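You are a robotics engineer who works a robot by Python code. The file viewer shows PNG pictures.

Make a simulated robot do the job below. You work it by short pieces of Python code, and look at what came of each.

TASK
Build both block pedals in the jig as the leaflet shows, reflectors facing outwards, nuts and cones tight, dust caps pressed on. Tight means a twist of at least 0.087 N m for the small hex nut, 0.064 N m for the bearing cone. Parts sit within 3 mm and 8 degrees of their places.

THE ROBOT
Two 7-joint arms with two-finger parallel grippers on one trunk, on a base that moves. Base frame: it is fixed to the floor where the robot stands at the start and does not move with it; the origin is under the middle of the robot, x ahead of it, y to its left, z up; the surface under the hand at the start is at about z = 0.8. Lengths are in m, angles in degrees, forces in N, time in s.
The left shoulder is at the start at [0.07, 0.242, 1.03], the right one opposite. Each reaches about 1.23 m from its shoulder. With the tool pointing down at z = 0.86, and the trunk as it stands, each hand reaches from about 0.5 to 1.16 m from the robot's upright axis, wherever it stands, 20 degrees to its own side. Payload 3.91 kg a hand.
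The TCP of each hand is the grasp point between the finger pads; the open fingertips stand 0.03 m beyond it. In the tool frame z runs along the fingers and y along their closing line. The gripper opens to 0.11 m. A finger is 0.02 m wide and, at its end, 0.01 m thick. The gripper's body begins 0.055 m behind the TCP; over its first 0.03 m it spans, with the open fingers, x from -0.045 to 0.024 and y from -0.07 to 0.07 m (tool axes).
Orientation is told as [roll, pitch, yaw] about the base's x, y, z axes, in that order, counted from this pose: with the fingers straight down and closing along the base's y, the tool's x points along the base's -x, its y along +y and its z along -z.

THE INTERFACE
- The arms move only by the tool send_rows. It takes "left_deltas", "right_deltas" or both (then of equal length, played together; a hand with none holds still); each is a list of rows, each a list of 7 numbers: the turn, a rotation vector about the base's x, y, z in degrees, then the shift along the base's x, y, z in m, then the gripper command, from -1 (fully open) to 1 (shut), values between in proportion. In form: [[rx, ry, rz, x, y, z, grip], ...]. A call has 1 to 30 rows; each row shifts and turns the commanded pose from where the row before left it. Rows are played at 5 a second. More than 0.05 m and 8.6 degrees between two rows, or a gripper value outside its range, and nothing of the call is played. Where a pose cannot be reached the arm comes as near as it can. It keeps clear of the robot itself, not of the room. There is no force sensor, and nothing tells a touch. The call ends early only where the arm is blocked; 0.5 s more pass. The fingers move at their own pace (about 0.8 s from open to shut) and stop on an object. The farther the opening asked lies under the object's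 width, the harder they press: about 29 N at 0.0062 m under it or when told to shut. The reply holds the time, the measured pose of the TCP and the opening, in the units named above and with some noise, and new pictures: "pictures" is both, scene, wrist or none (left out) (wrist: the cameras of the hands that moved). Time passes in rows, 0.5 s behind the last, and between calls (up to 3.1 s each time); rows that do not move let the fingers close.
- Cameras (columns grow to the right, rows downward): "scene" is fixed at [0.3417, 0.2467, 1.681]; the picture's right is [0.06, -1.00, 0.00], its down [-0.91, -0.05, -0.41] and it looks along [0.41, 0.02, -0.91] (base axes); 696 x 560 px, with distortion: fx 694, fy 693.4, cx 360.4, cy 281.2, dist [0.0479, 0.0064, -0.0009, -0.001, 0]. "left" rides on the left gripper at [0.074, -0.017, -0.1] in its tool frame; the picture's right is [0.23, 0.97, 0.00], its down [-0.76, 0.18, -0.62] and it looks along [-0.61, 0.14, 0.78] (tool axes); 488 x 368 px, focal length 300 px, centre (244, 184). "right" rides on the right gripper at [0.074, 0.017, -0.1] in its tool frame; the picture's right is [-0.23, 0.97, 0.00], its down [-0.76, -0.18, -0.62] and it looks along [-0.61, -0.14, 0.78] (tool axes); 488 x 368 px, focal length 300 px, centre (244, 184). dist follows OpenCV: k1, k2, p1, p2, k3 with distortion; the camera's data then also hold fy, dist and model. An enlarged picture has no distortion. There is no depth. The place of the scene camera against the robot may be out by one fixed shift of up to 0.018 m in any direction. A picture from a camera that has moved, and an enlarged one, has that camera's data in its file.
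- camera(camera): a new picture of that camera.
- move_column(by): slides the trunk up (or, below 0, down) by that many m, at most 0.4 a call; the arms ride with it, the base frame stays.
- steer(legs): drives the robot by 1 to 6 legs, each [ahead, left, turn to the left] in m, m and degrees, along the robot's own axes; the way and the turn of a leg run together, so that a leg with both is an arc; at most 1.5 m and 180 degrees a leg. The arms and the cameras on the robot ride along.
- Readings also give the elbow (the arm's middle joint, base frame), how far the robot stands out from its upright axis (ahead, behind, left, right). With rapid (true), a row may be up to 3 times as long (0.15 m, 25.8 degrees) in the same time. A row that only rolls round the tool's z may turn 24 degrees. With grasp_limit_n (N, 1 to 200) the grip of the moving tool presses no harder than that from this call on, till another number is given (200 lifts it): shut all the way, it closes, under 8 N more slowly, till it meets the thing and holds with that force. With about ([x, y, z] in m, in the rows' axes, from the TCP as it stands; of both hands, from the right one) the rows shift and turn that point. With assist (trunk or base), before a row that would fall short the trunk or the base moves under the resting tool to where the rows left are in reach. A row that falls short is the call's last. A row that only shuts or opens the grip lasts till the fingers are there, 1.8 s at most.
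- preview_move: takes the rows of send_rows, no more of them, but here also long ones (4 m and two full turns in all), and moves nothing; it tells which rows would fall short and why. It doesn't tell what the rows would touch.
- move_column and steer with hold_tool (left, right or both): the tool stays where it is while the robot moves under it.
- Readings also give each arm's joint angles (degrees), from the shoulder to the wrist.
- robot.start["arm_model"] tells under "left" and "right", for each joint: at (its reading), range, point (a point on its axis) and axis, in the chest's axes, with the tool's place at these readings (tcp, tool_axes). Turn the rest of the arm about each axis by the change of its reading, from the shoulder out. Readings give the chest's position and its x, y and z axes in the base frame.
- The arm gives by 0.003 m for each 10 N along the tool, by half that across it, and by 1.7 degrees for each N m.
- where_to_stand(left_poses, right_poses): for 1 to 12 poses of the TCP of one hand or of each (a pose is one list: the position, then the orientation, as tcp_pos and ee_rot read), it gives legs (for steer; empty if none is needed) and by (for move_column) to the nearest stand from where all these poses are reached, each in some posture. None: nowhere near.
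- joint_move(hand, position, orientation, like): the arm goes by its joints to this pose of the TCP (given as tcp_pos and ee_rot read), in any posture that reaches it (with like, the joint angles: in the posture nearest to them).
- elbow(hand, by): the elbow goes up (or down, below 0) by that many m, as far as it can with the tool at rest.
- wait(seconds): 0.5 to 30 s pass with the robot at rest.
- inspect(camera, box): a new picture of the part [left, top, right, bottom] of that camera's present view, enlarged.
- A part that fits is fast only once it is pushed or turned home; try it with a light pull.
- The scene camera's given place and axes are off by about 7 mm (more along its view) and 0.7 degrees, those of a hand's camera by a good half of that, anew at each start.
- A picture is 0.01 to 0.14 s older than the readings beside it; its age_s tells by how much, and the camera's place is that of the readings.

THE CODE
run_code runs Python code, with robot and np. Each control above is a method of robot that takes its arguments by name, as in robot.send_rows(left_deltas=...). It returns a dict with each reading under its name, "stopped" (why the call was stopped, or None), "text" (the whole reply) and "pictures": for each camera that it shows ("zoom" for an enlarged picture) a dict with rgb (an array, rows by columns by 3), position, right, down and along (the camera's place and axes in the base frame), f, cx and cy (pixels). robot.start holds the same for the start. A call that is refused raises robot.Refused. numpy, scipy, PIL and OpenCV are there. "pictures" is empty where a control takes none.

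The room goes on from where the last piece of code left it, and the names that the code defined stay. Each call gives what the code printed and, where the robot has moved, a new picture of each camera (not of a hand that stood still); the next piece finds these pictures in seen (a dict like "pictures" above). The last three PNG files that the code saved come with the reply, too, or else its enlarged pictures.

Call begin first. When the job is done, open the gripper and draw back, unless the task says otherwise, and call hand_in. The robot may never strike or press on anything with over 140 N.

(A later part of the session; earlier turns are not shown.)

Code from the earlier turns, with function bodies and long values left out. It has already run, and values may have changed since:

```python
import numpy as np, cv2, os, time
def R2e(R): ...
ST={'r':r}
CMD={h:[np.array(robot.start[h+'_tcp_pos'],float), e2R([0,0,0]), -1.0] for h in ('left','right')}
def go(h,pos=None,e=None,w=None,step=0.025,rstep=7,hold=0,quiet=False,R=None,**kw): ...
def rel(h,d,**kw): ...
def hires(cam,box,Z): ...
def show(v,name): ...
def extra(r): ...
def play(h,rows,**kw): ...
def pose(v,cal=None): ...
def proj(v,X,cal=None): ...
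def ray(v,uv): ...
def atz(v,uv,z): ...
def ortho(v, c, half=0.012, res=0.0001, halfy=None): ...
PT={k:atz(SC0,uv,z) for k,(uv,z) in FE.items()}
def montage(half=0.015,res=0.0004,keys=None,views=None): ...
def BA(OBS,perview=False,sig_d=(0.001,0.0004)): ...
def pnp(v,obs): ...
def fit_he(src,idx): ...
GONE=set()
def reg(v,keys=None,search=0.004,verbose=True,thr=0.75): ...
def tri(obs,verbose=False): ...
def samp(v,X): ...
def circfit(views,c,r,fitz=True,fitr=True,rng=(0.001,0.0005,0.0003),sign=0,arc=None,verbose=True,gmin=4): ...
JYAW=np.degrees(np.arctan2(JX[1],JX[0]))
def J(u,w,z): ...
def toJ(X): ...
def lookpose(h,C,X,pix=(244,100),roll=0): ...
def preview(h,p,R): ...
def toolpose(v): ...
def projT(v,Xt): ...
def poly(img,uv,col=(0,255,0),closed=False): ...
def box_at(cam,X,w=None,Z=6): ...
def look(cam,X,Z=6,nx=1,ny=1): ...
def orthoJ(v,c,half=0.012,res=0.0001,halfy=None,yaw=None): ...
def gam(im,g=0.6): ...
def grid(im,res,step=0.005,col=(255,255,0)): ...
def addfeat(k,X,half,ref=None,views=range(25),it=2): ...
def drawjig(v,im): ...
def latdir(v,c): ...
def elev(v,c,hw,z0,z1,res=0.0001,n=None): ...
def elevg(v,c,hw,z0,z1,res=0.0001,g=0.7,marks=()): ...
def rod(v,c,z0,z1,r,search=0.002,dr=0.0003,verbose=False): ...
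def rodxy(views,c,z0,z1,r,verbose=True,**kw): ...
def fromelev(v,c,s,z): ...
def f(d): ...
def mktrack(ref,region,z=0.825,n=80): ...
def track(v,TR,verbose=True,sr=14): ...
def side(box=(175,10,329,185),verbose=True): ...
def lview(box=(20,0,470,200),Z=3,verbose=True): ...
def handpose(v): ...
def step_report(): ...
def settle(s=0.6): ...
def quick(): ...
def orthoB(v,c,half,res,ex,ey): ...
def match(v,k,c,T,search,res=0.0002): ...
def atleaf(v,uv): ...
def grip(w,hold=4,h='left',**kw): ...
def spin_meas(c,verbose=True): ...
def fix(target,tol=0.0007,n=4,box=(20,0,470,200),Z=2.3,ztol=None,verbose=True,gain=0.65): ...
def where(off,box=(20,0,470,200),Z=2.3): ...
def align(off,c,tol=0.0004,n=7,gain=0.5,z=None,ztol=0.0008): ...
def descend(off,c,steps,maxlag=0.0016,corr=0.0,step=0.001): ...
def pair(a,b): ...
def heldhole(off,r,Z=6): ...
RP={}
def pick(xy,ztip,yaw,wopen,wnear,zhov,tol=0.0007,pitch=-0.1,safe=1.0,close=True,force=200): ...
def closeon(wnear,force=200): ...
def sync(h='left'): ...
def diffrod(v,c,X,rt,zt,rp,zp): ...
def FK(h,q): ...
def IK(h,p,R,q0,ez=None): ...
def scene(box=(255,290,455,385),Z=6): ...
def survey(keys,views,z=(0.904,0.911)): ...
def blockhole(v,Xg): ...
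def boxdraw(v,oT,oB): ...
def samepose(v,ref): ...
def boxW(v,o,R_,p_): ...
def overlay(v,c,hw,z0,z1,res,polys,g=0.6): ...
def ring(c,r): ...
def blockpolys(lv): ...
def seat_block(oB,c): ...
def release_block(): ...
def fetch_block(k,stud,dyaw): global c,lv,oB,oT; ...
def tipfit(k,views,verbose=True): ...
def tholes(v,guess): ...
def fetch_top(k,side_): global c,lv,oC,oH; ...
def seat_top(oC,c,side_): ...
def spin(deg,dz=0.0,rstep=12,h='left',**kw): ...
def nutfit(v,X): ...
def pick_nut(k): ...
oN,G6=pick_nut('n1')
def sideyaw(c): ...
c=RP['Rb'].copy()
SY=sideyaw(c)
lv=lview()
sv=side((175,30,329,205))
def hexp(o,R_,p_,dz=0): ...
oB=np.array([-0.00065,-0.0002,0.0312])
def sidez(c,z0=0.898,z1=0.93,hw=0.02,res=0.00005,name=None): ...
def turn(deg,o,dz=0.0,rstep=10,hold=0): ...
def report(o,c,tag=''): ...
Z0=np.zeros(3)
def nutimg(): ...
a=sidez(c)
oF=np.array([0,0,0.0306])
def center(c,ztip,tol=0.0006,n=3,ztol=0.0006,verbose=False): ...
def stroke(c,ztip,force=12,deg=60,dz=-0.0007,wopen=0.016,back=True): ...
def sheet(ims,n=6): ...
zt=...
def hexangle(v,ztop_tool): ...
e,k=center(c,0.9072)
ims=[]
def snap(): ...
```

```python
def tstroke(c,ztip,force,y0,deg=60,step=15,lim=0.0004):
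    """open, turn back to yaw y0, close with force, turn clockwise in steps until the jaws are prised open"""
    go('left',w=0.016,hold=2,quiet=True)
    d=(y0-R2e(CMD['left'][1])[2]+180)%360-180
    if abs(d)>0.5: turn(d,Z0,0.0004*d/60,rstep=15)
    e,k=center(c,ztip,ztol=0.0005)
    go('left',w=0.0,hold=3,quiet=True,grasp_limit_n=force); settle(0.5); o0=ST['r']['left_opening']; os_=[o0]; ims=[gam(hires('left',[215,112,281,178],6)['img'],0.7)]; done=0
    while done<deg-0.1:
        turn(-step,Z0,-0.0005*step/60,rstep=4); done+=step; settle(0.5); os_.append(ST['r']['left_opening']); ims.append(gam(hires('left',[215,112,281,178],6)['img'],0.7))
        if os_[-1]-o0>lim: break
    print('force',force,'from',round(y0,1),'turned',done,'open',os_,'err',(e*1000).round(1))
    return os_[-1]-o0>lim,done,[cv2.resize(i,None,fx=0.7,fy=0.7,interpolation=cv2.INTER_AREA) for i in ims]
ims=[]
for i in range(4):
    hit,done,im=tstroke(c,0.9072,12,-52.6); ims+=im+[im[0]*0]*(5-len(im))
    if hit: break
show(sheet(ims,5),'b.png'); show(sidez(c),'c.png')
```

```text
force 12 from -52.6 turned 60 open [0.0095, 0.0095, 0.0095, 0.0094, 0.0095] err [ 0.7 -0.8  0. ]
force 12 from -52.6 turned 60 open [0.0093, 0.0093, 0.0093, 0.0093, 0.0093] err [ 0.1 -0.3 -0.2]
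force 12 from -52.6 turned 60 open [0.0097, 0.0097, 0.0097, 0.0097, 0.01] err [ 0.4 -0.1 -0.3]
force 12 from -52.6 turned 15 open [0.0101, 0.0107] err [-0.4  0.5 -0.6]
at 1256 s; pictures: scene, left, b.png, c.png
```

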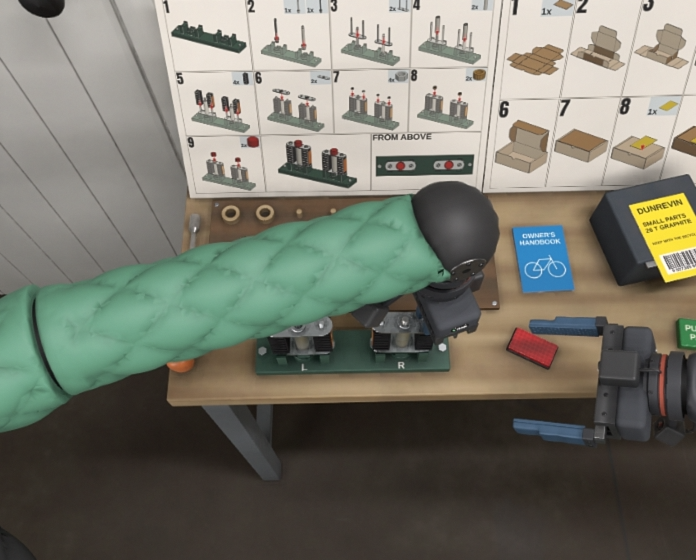

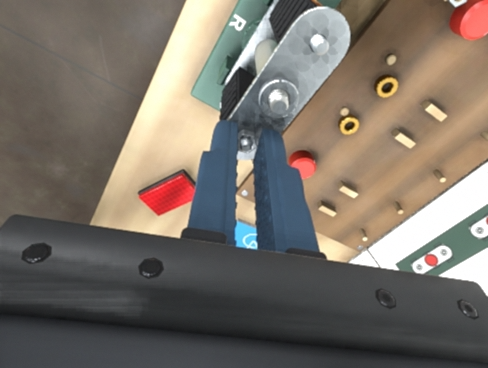

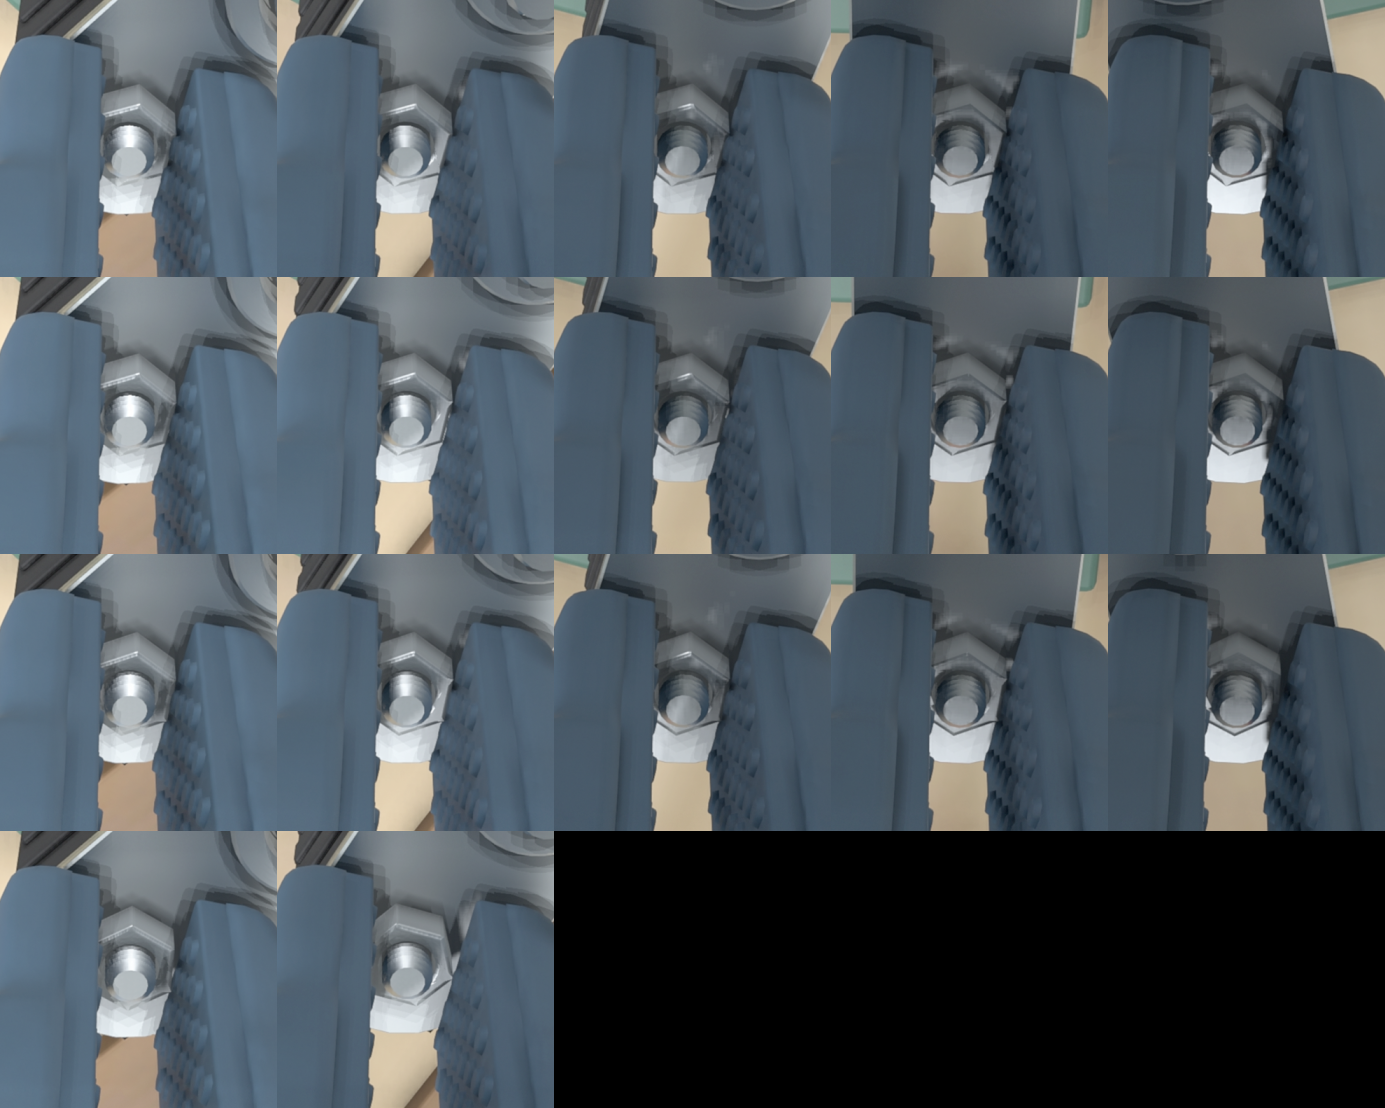

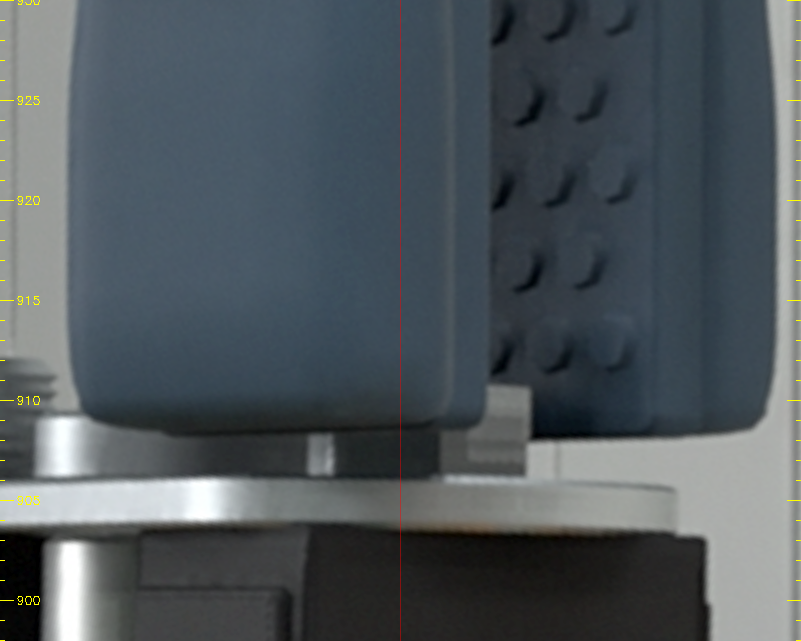

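```python
hit,done,im=tstroke(c,0.9070,200,-101.6,deg=21,step=7,lim=0.0005)
show(sheet(im,4),'b.png'); show(sidez(c),'c.png')
```

```text
force 200 from -101.6 turned 21 open [0.009, 0.009, 0.009, 0.009] err [-0.5 -0.3 -0.3]
at 1267 s; pictures: scene, left, b.png, c.png
```

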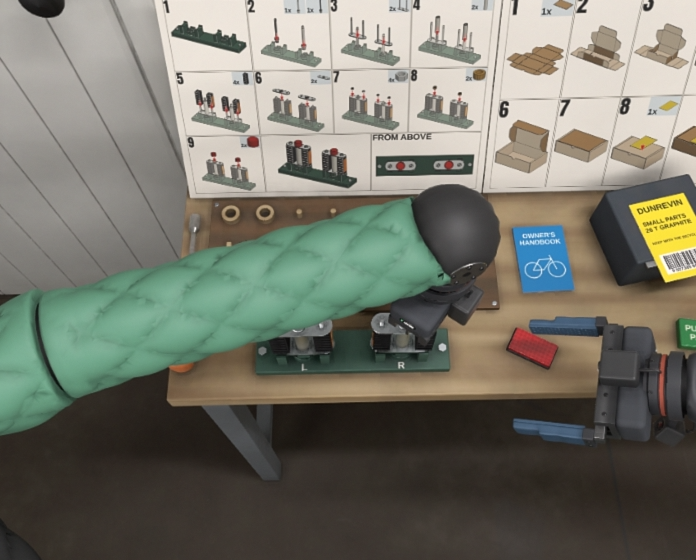

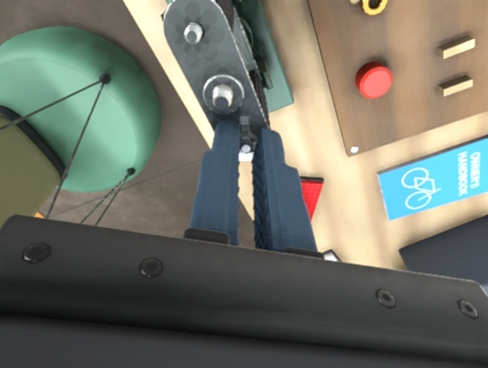

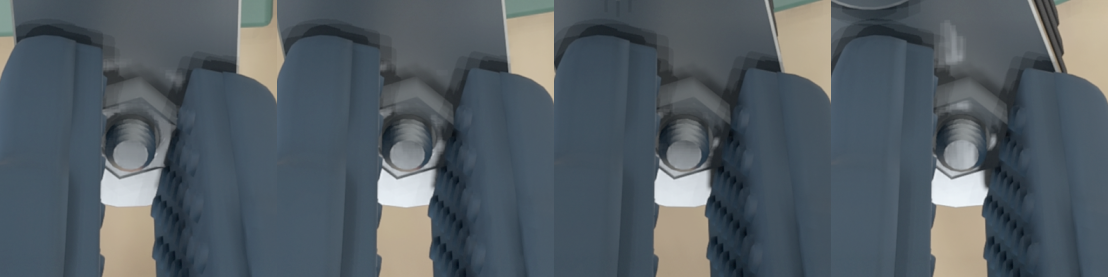

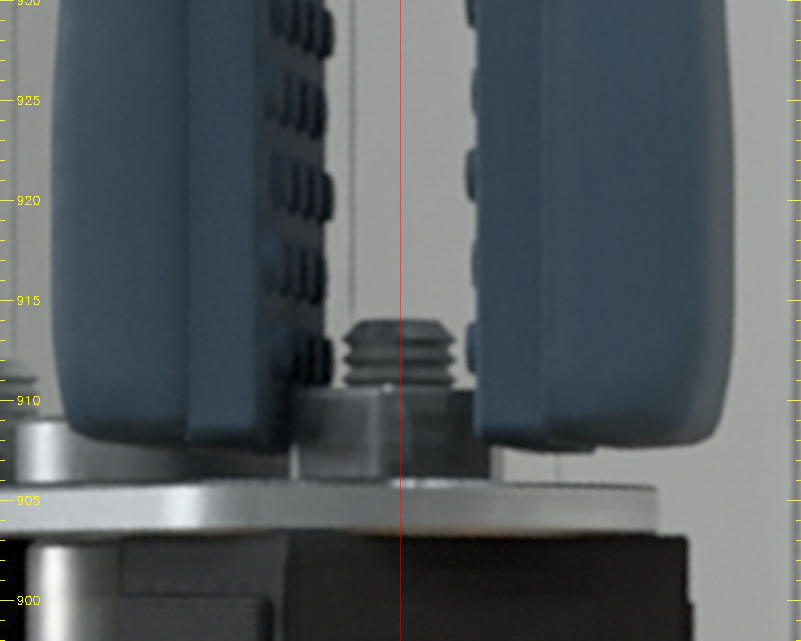

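```python
hit,done,im=tstroke(c,0.9070,200,-59,deg=56,step=7,lim=0.0004)
show(sheet(im,5),'b.png'); show(sidez(c),'c.png')
```

```text
force 200 from -59 turned 42 open [0.0092, 0.009, 0.009, 0.009, 0.0091, 0.0096, 0.0101] err [ 0.2  0.4 -0.3]
at 1282 s; pictures: scene, left, b.png, c.png
```

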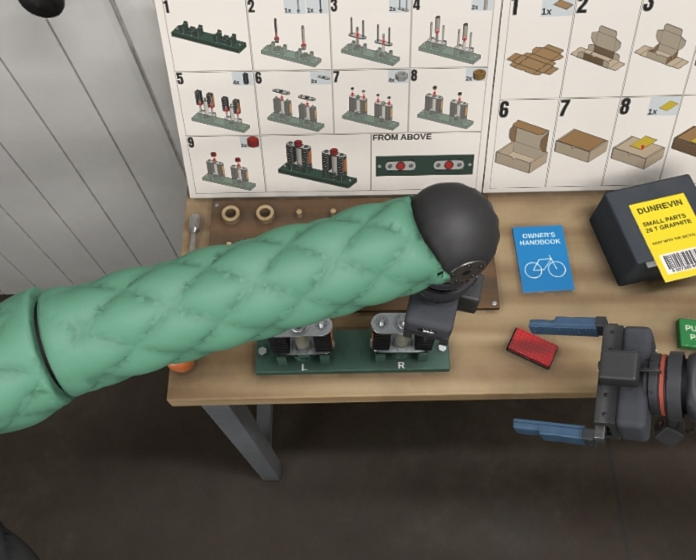

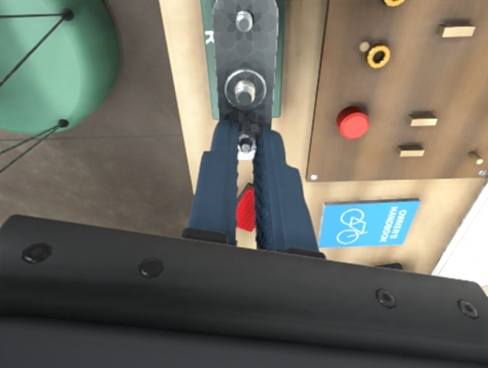

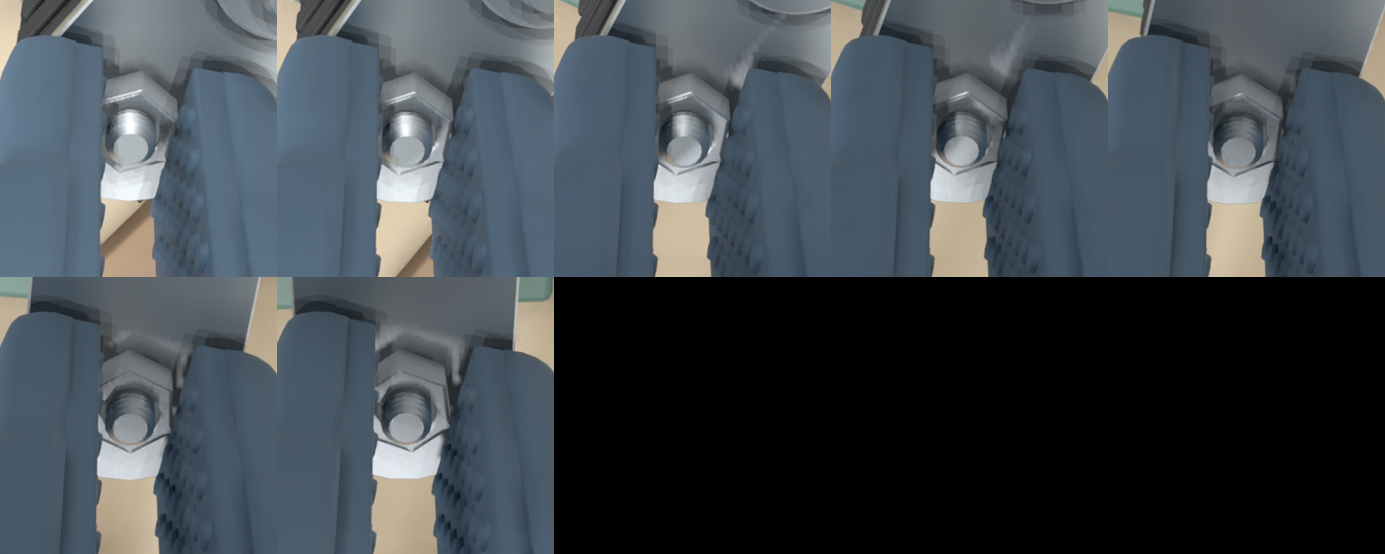

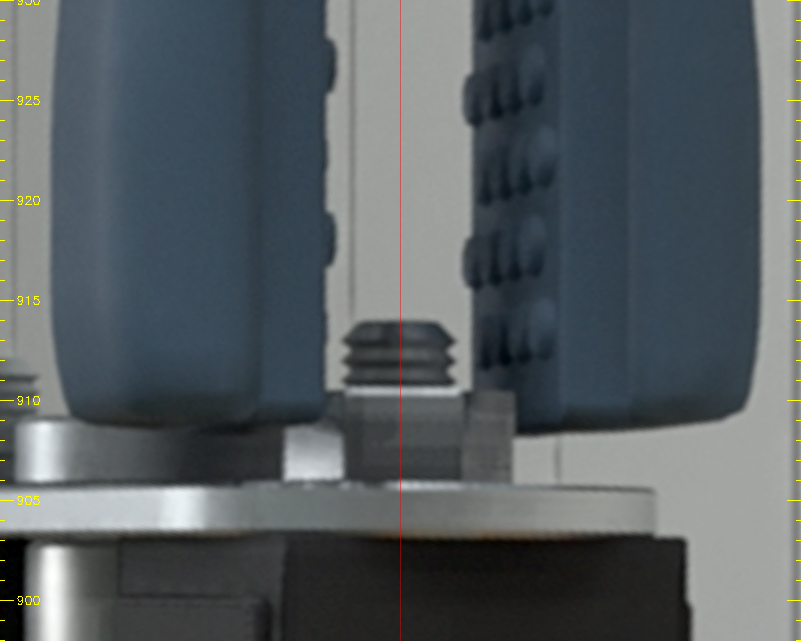

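```python
def leave():
    go('left',w=0.016,hold=2,quiet=True); rel('left',[0,0,0.015],step=0.003,quiet=True); rel('left',[0,0,0.045],step=0.015,quiet=True); sync()
leave()
def pick_nut(k,zt=0.8190):
    X=PT[k].copy()
    v=pick(X,zt,JYAW,0.022,0.0,0.832,safe=0.98,tol=0.0004,close=False)
    for i in range(4):
        e=np.r_[X[:2],zt+0.03]-toolpose(v)[0]
        if abs(e[2])<0.0005 and np.linalg.norm(e[:2])<0.0006: break
        v=fix(np.r_[X[:2],zt+0.03],0.0005,n=4,ztol=0.0005,gain=0.5)
    GONE.add(k)
    GV=closeon(0.0145); tp,tR=toolpose(GV); o=tR.T@(X-tp); print('nut top in tool',o*1000)
    G6=hires('left',[205,110,286,171],6)
    rel('left',[0,0,0.008],step=0.002,quiet=True); rel('left',[0,0,0.125],step=0.02,quiet=True); sync()
    return o,G6
def fetch_nut(k,stud):
    global oN,c,SY,sv,lv,oB
    oN,G6=pick_nut(k)
    sc=scene((255,290,455,385)); RP[stud]=tipfit(stud,[sc]); c=RP[stud].copy(); SY=sideyaw(c)
    go('left',[c[0],c[1],0.98],[0,0,SY],step=0.02,quiet=True); sync(); go('left',[c[0],c[1],0.953],step=0.005,quiet=True); settle(0.8)
    lv=lview(); H6=samepose(hires('left',[205,110,286,171],6),lv); tp,tR=toolpose(lv); sv=side((175,30,329,205)); ST['svref']=sv
    hc,_=circfit([H6],tp+tR@(oN*[1,0,1]),0.0032,fitz=False,fitr=False,rng=(0.0008,0.0004,0.0002)); oN=tR.T@(hc-tp); print('hole',oN*1000)
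    ims=[]
    for v in (G6,H6):
        im=gam(v['img'],0.9); poly(im,projT(v,hexp(oN,np.eye(3),np.zeros(3))),(0,255,0),True); ims.append(cv2.resize(im,None,fx=1.7,fy=1.7))
    show(np.hstack(ims),'c.png'); show(sc,'a.png')
    show(overlay(sv,c,0.022,0.90,0.94,0.00005,[hexp(oN,tR,tp),hexp(oN,tR,tp,0.005),ring(c,0.002)]),'b.png'); print(tp+tR@oN-c)
    oB=oN+[0,0,0.0048]
fetch_nut('n2','Ra')
```

```text
sync [4.3 3.4 4.8]
  fix err mm [ 3.41  0.55 -1.5 ] feat 7 rot [-0.1   0.12  4.21]
  fix err mm [ 1.46 -0.38 -0.63] feat 7 rot [-0.12  0.08  4.21]
  fix err mm [ 0.44 -0.21  0.22] feat 7 rot [-0.1   0.05  4.22]
  fix err mm [-1.15 -0.34 -1.46] feat 6 rot [-0.14  0.12  4.22]
  fix err mm [ 0.94  0.09 -0.59] feat 6 rot [-0.09  0.01  4.26]
  fix err mm [-0.16 -0.5  -0.92] feat 6 rot [-0.04  0.07  4.26]
  fix err mm [ 0.77 -0.11 -0.13] feat 6 rot [-0.13  0.09  4.24]
  fix err mm [ 0.07  0.71 -0.34] feat 6 rot [-0.14  0.08  4.22]
  fix err mm [0.08 1.   0.48] feat 6 rot [-0.09  0.06  4.24]
  fix err mm [0.1  0.19 0.38] feat 6 rot [-0.14  0.07  4.24]
opening 0.0141
opening 0.0098
opening 0.0092
reg 5 d [ 0.05  0.   -0.1 ] [ 0.7  0.6 -0.9] res 0.07
grasp tcp [0.7244 0.3955 0.8488] [-0.2529 -0.0138  4.206 ]
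nut top in tool [-0.2156  0.1498 26.5084]
Ra [0.6515 0.2344 0.9137] [  0.41 -35.43]
sync [-2.5 -3.3  3.6]
reg 13 d [-0.06 -0.1   0.01] [-1.4  0.5  0.2] res 0.09
track 23 [ 0.05 -0.11 -0.01] [-0.12  0.14  0.05] res px 0.39
circ [0.6525 0.2364 0.9255] d=6.40 n 49 med 0.071 inl 0.75
hole [-0.2601 -0.1501 26.5081]
[0.0011 0.0019 0.0118]
at 1316 s; pictures: scene, left, c.png, a.png, b.png
```

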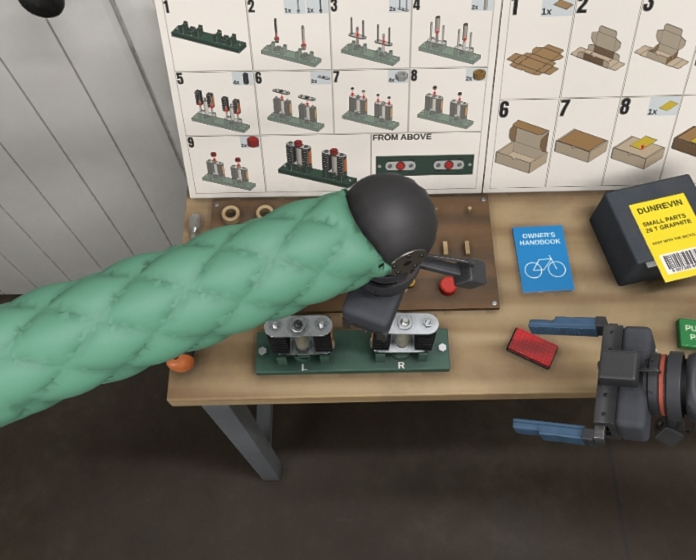

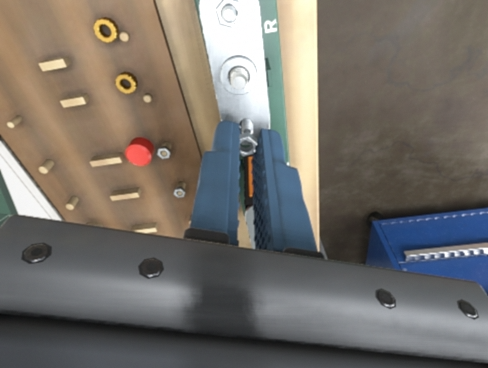

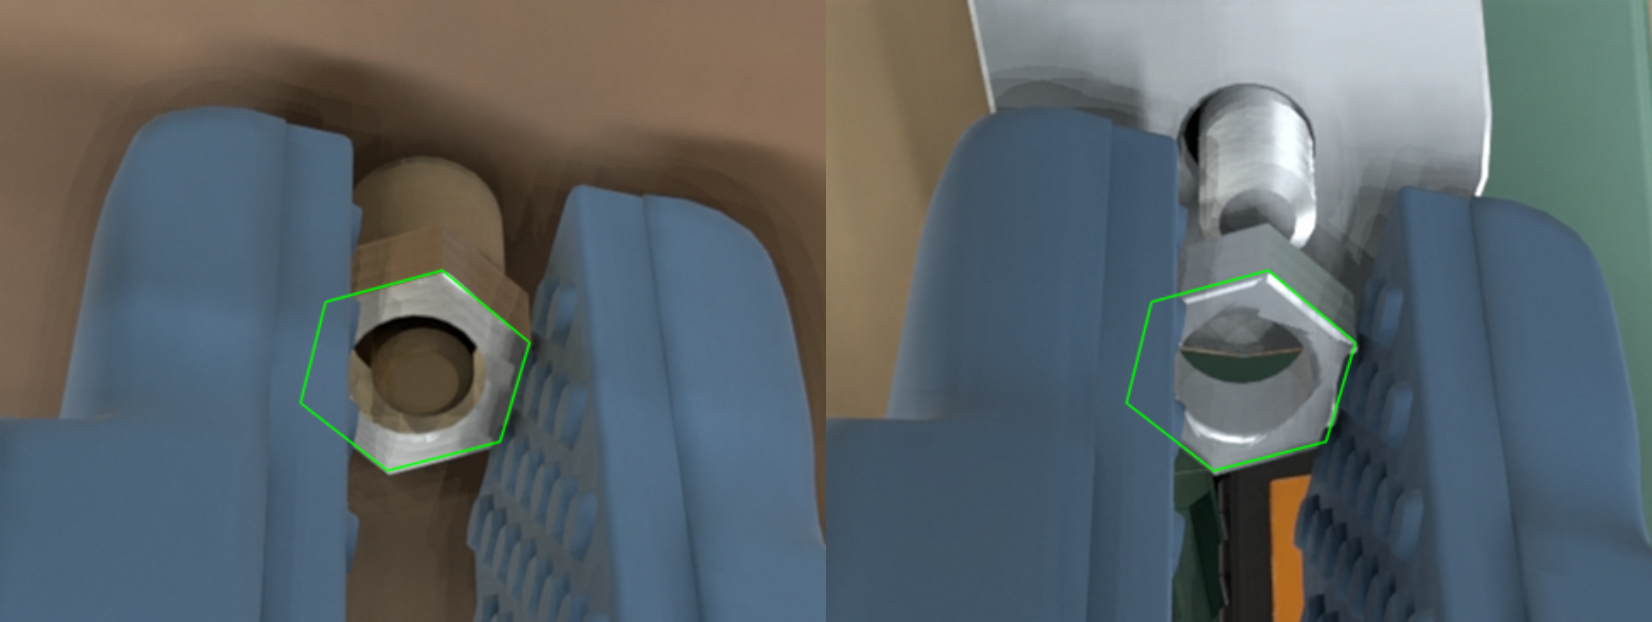

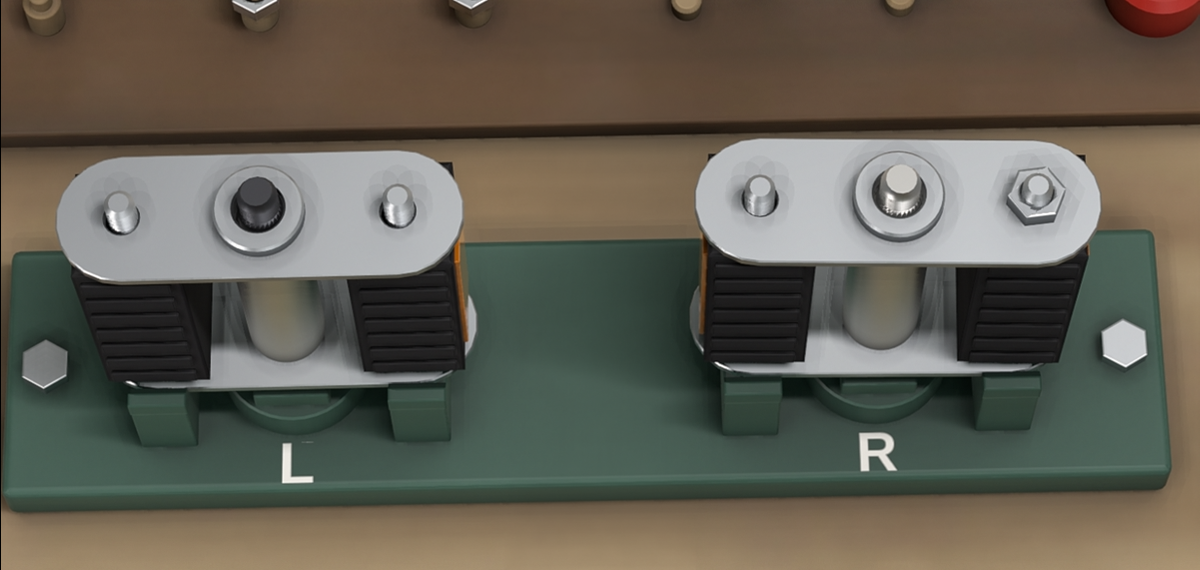

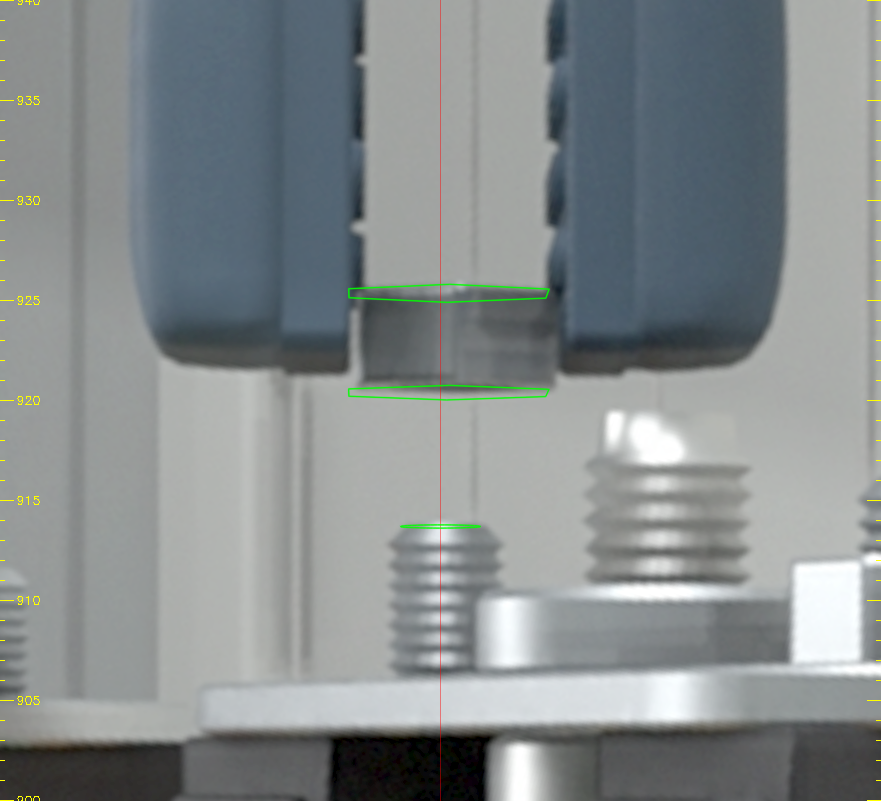

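```python
def start_nut(oB,c):
    x,R,k=where(oB); e=c-x; rel('left',[e[0]*0.5,e[1]*0.5,0.9164-x[2]],step=0.0015,quiet=True)
    x,ok=align(oB,c,0.0004,n=10,gain=0.45); ims=[sidez(c,0.902,0.922,0.0115,0.00006)]
    assert np.linalg.norm((x-c)[:2])<0.0006
    x,ok=descend(oB,c,[x[2]-0.9133,0.0013,0.0013],corr=0.25,maxlag=0.002)
    for i in range(3):
        if x[2]<0.9099: break
        x,ok=descend(oB,c,[0.0009],corr=0.25)
    ims.append(sidez(c,0.902,0.922,0.0115,0.00006))
    assert x[2]<0.9102, 'nut not down'
    rel('left',[0,0,-0.0005],quiet=True)
    d=(R2e(CMD['left'][1])[2]+114)%360
    turn(-d/2,oB,-0.0002,rstep=7.5); report(oB,c); turn(-d/2,oB,-0.0003,rstep=7.5); x,R=report(oB,c); ims.append(sidez(c,0.902,0.922,0.0115,0.00006))
    go('left',w=0.016,hold=2,quiet=True); settle(); ims.append(sidez(c,0.902,0.922,0.0115,0.00006))
    show(np.hstack(ims),'a.png')
def rundown(c,n=18,z0=0.9099):
    ims=[]; zt=z0
    for i in range(n):
        ims.append(stroke(c,zt)); zt=max(0.9074,zt-0.00017)
        if ST['cam']>0.0004: break
    show(sheet([cv2.resize(i,None,fx=0.68,fy=0.68,interpolation=cv2.INTER_AREA) for i in ims],9),'b.png')
def tighten(c,y0=-54):
    ims=[]
    for i in range(8):
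        hit,done,im=tstroke(c,0.9070,200,y0,deg=60,step=10,lim=0.0006); ims+=im+[im[0]*0]*(7-len(im))
        if hit: break
    show(sheet(ims,7),'c.png'); return hit
start_nut(oB,c); rundown(c)
```

```text
align err [ 0.33 -1.54  0.  ] z 0.9161 rot [ 0.07  0.13 71.85] feat 11
  align err [ 0.22 -1.2   0.  ] z 0.9165 rot [ 0.07  0.13 71.85] feat 11
  align err [ 0.21 -1.18  0.  ] z 0.9165 rot [ 0.07  0.12 71.85] feat 11
  align err [0.12 0.08 0.  ] z 0.9168 rot [ 0.03  0.15 71.83] feat 11
  down z 0.9128 lag -0.5 err [-0.09  0.29] rot [ 0.03  0.15 71.83] feat 11
  down z 0.9117 lag -0.2 err [-0.24  0.1 ] rot [ 0.08  0.13 71.84] feat 11
  down z 0.9094 lag -1.2 err [-0.17 -0.21] rot [ 0.01  0.16 71.83] feat 11
 z 0.9092 err [-0.46 -0.4 ] rot [ -0.29   0.05 -20.77] cmdyaw -21.1 open 0.0092 feat 8
 z 0.9100 err [0.89 0.68] rot [  -0.27    0.31 -113.6 ] cmdyaw -114.0 open 0.0092 feat 8
stroke err [ 0.1  0.4 -0.1] feat 10 open 0.0092 0.0093 0.0093 yaw -113.8
stroke err [-0.3  0.3  0.1] feat 10 open 0.0097 0.0097 0.0097 yaw -114.0
stroke err [-0.2  0.   0.3] feat 10 open 0.0095 0.0095 0.0095 yaw -113.8
stroke err [-0.6  0.  -0.4] feat 10 open 0.0093 0.0093 0.0093 yaw -113.9
stroke err [-1.1 -0.2  0.6] feat 10 open 0.0094 0.0094 0.0094 yaw -113.7
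stroke err [-0.  -0.1 -0.5] feat 10 open 0.0094 0.0094 0.0094 yaw -113.8
stroke err [-0.  -0.3 -0. ] feat 10 open 0.0096 0.0096 0.0096 yaw -113.9
stroke err [-0.5  0.2  0.3] feat 10 open 0.0095 0.0095 0.0095 yaw -113.5
stroke err [ 0.2 -0.2 -0.2] feat 10 open 0.0095 0.0095 0.0095 yaw -113.7
stroke err [-0.4  0.4  0. ] feat 10 open 0.0096 0.0096 0.0096 yaw -113.6
stroke err [ 0.3  0.1 -0.4] feat 10 open 0.0096 0.0096 0.0096 yaw -113.7
stroke err [ 0.3 -0.5  0.1] feat 10 open 0.0094 0.0094 0.0094 yaw -113.9
stroke err [-0.4 -0.1 -0.4] feat 10 open 0.0094 0.0094 0.0094 yaw -113.5
stroke err [-0.4 -0.3 -0.2] feat 10 open 0.0096 0.0096 0.0096 yaw -113.8
stroke err [ 0.   0.2 -0.5] feat 10 open 0.0092 0.0092 0.0092 yaw -113.9
stroke err [ 0.3  0.2 -0.4] feat 10 open 0.0096 0.0096 0.0096 yaw -113.7
stroke err [0.3 0.1 0.5] feat 10 open 0.0094 0.0094 0.0094 yaw -113.9
stroke err [-0.   0.3  0. ] feat 10 open 0.0093 0.0093 0.0093 yaw -113.9
at 1489 s; pictures: scene, left, a.png, b.png
```

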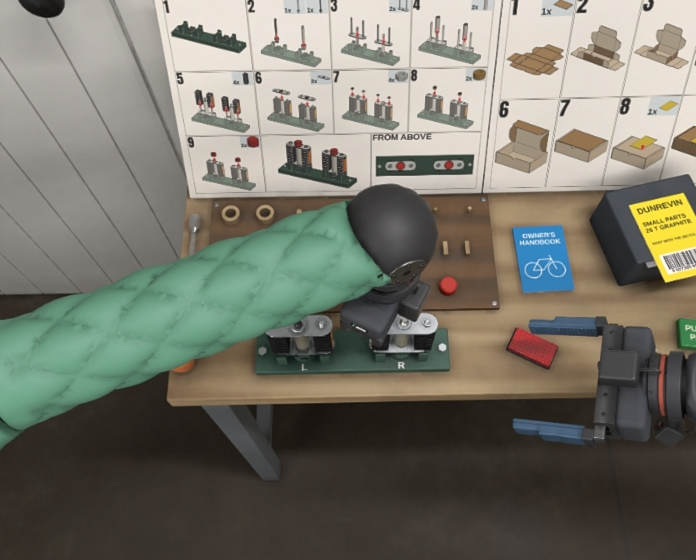

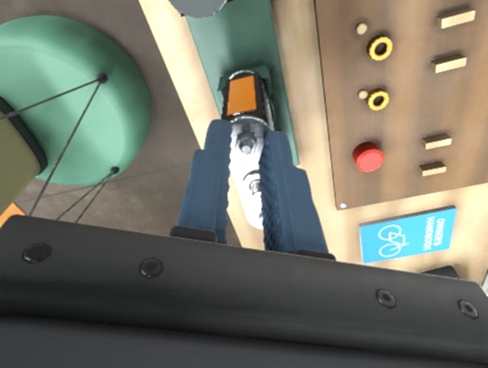

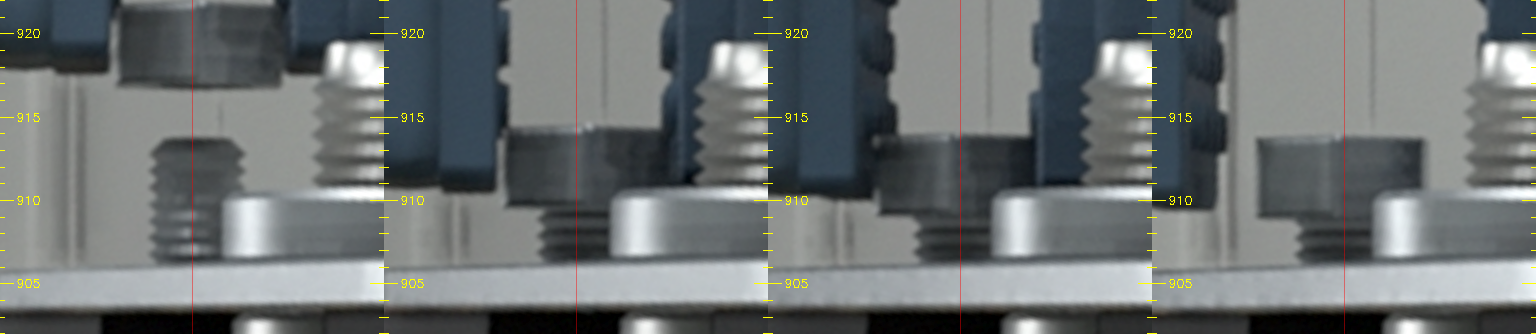

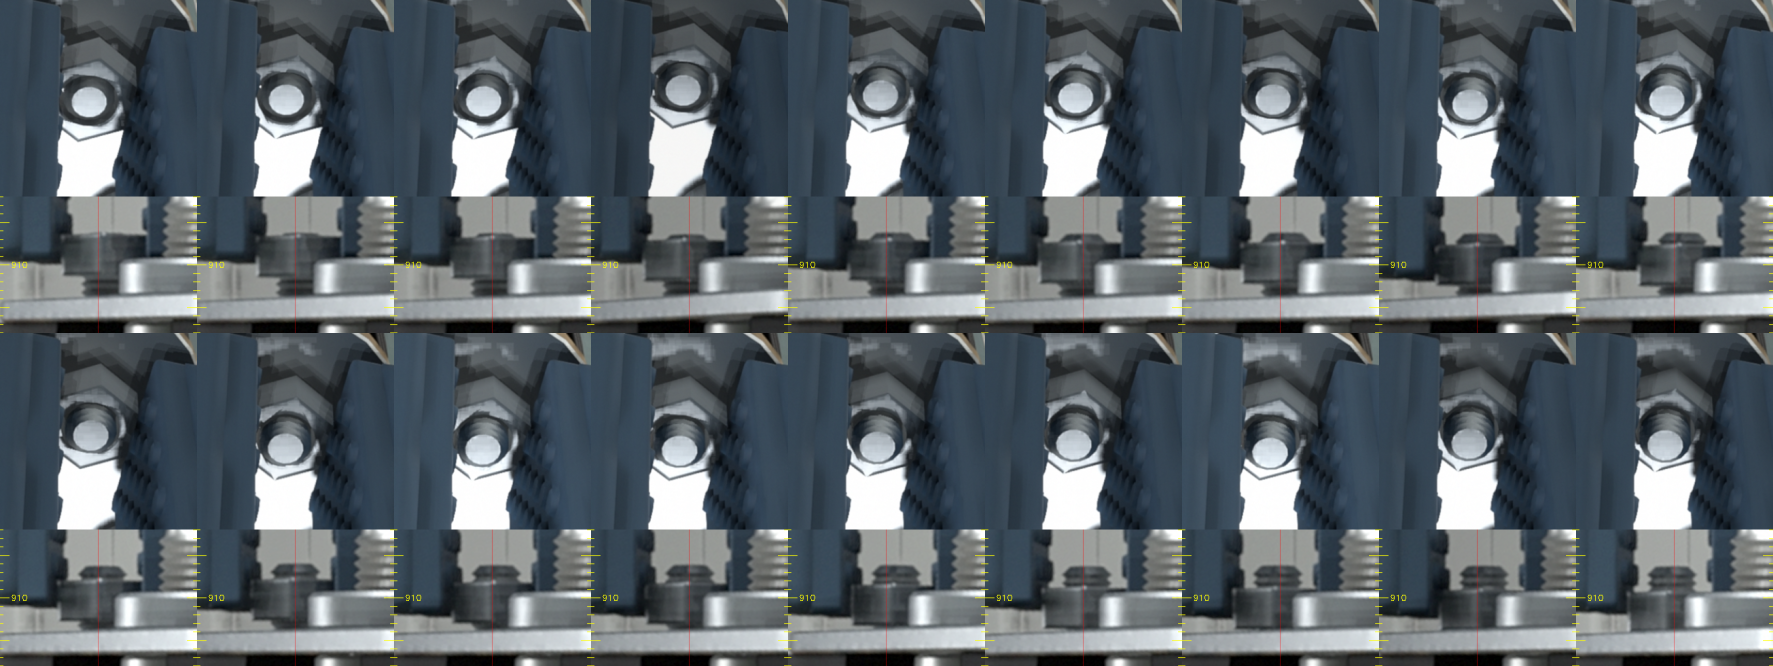

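```python
hit=tighten(c); print(hit); go('left',w=0.016,hold=2,quiet=True); settle(); show(sidez(c),'b.png')
```

```text
force 200 from -54 turned 60 open [0.009, 0.009, 0.009, 0.009, 0.009, 0.009, 0.009] err [ 0.3 -0.4  0.8]
force 200 from -54 turned 60 open [0.0091, 0.009, 0.009, 0.009, 0.009, 0.009, 0.009] err [-0.3  0.3  0.2]
force 200 from -54 turned 60 open [0.009, 0.009, 0.009, 0.009, 0.009, 0.009, 0.0091] err [ 0.3  0.1 -0.4]
force 200 from -54 turned 60 open [0.0094, 0.0094, 0.0094, 0.0094, 0.0094, 0.0094, 0.0094] err [ 0.5 -0.  -0.1]
force 200 from -54 turned 60 open [0.0092, 0.0092, 0.0092, 0.0092, 0.0092, 0.0092, 0.0092] err [0.3 0.2 0.1]
force 200 from -54 turned 40 open [0.0093, 0.0093, 0.0093, 0.0096, 0.0102] err [-0.2  0.1 -0.3]
True
at 1576 s; pictures: scene, left, c.png, b.png
```

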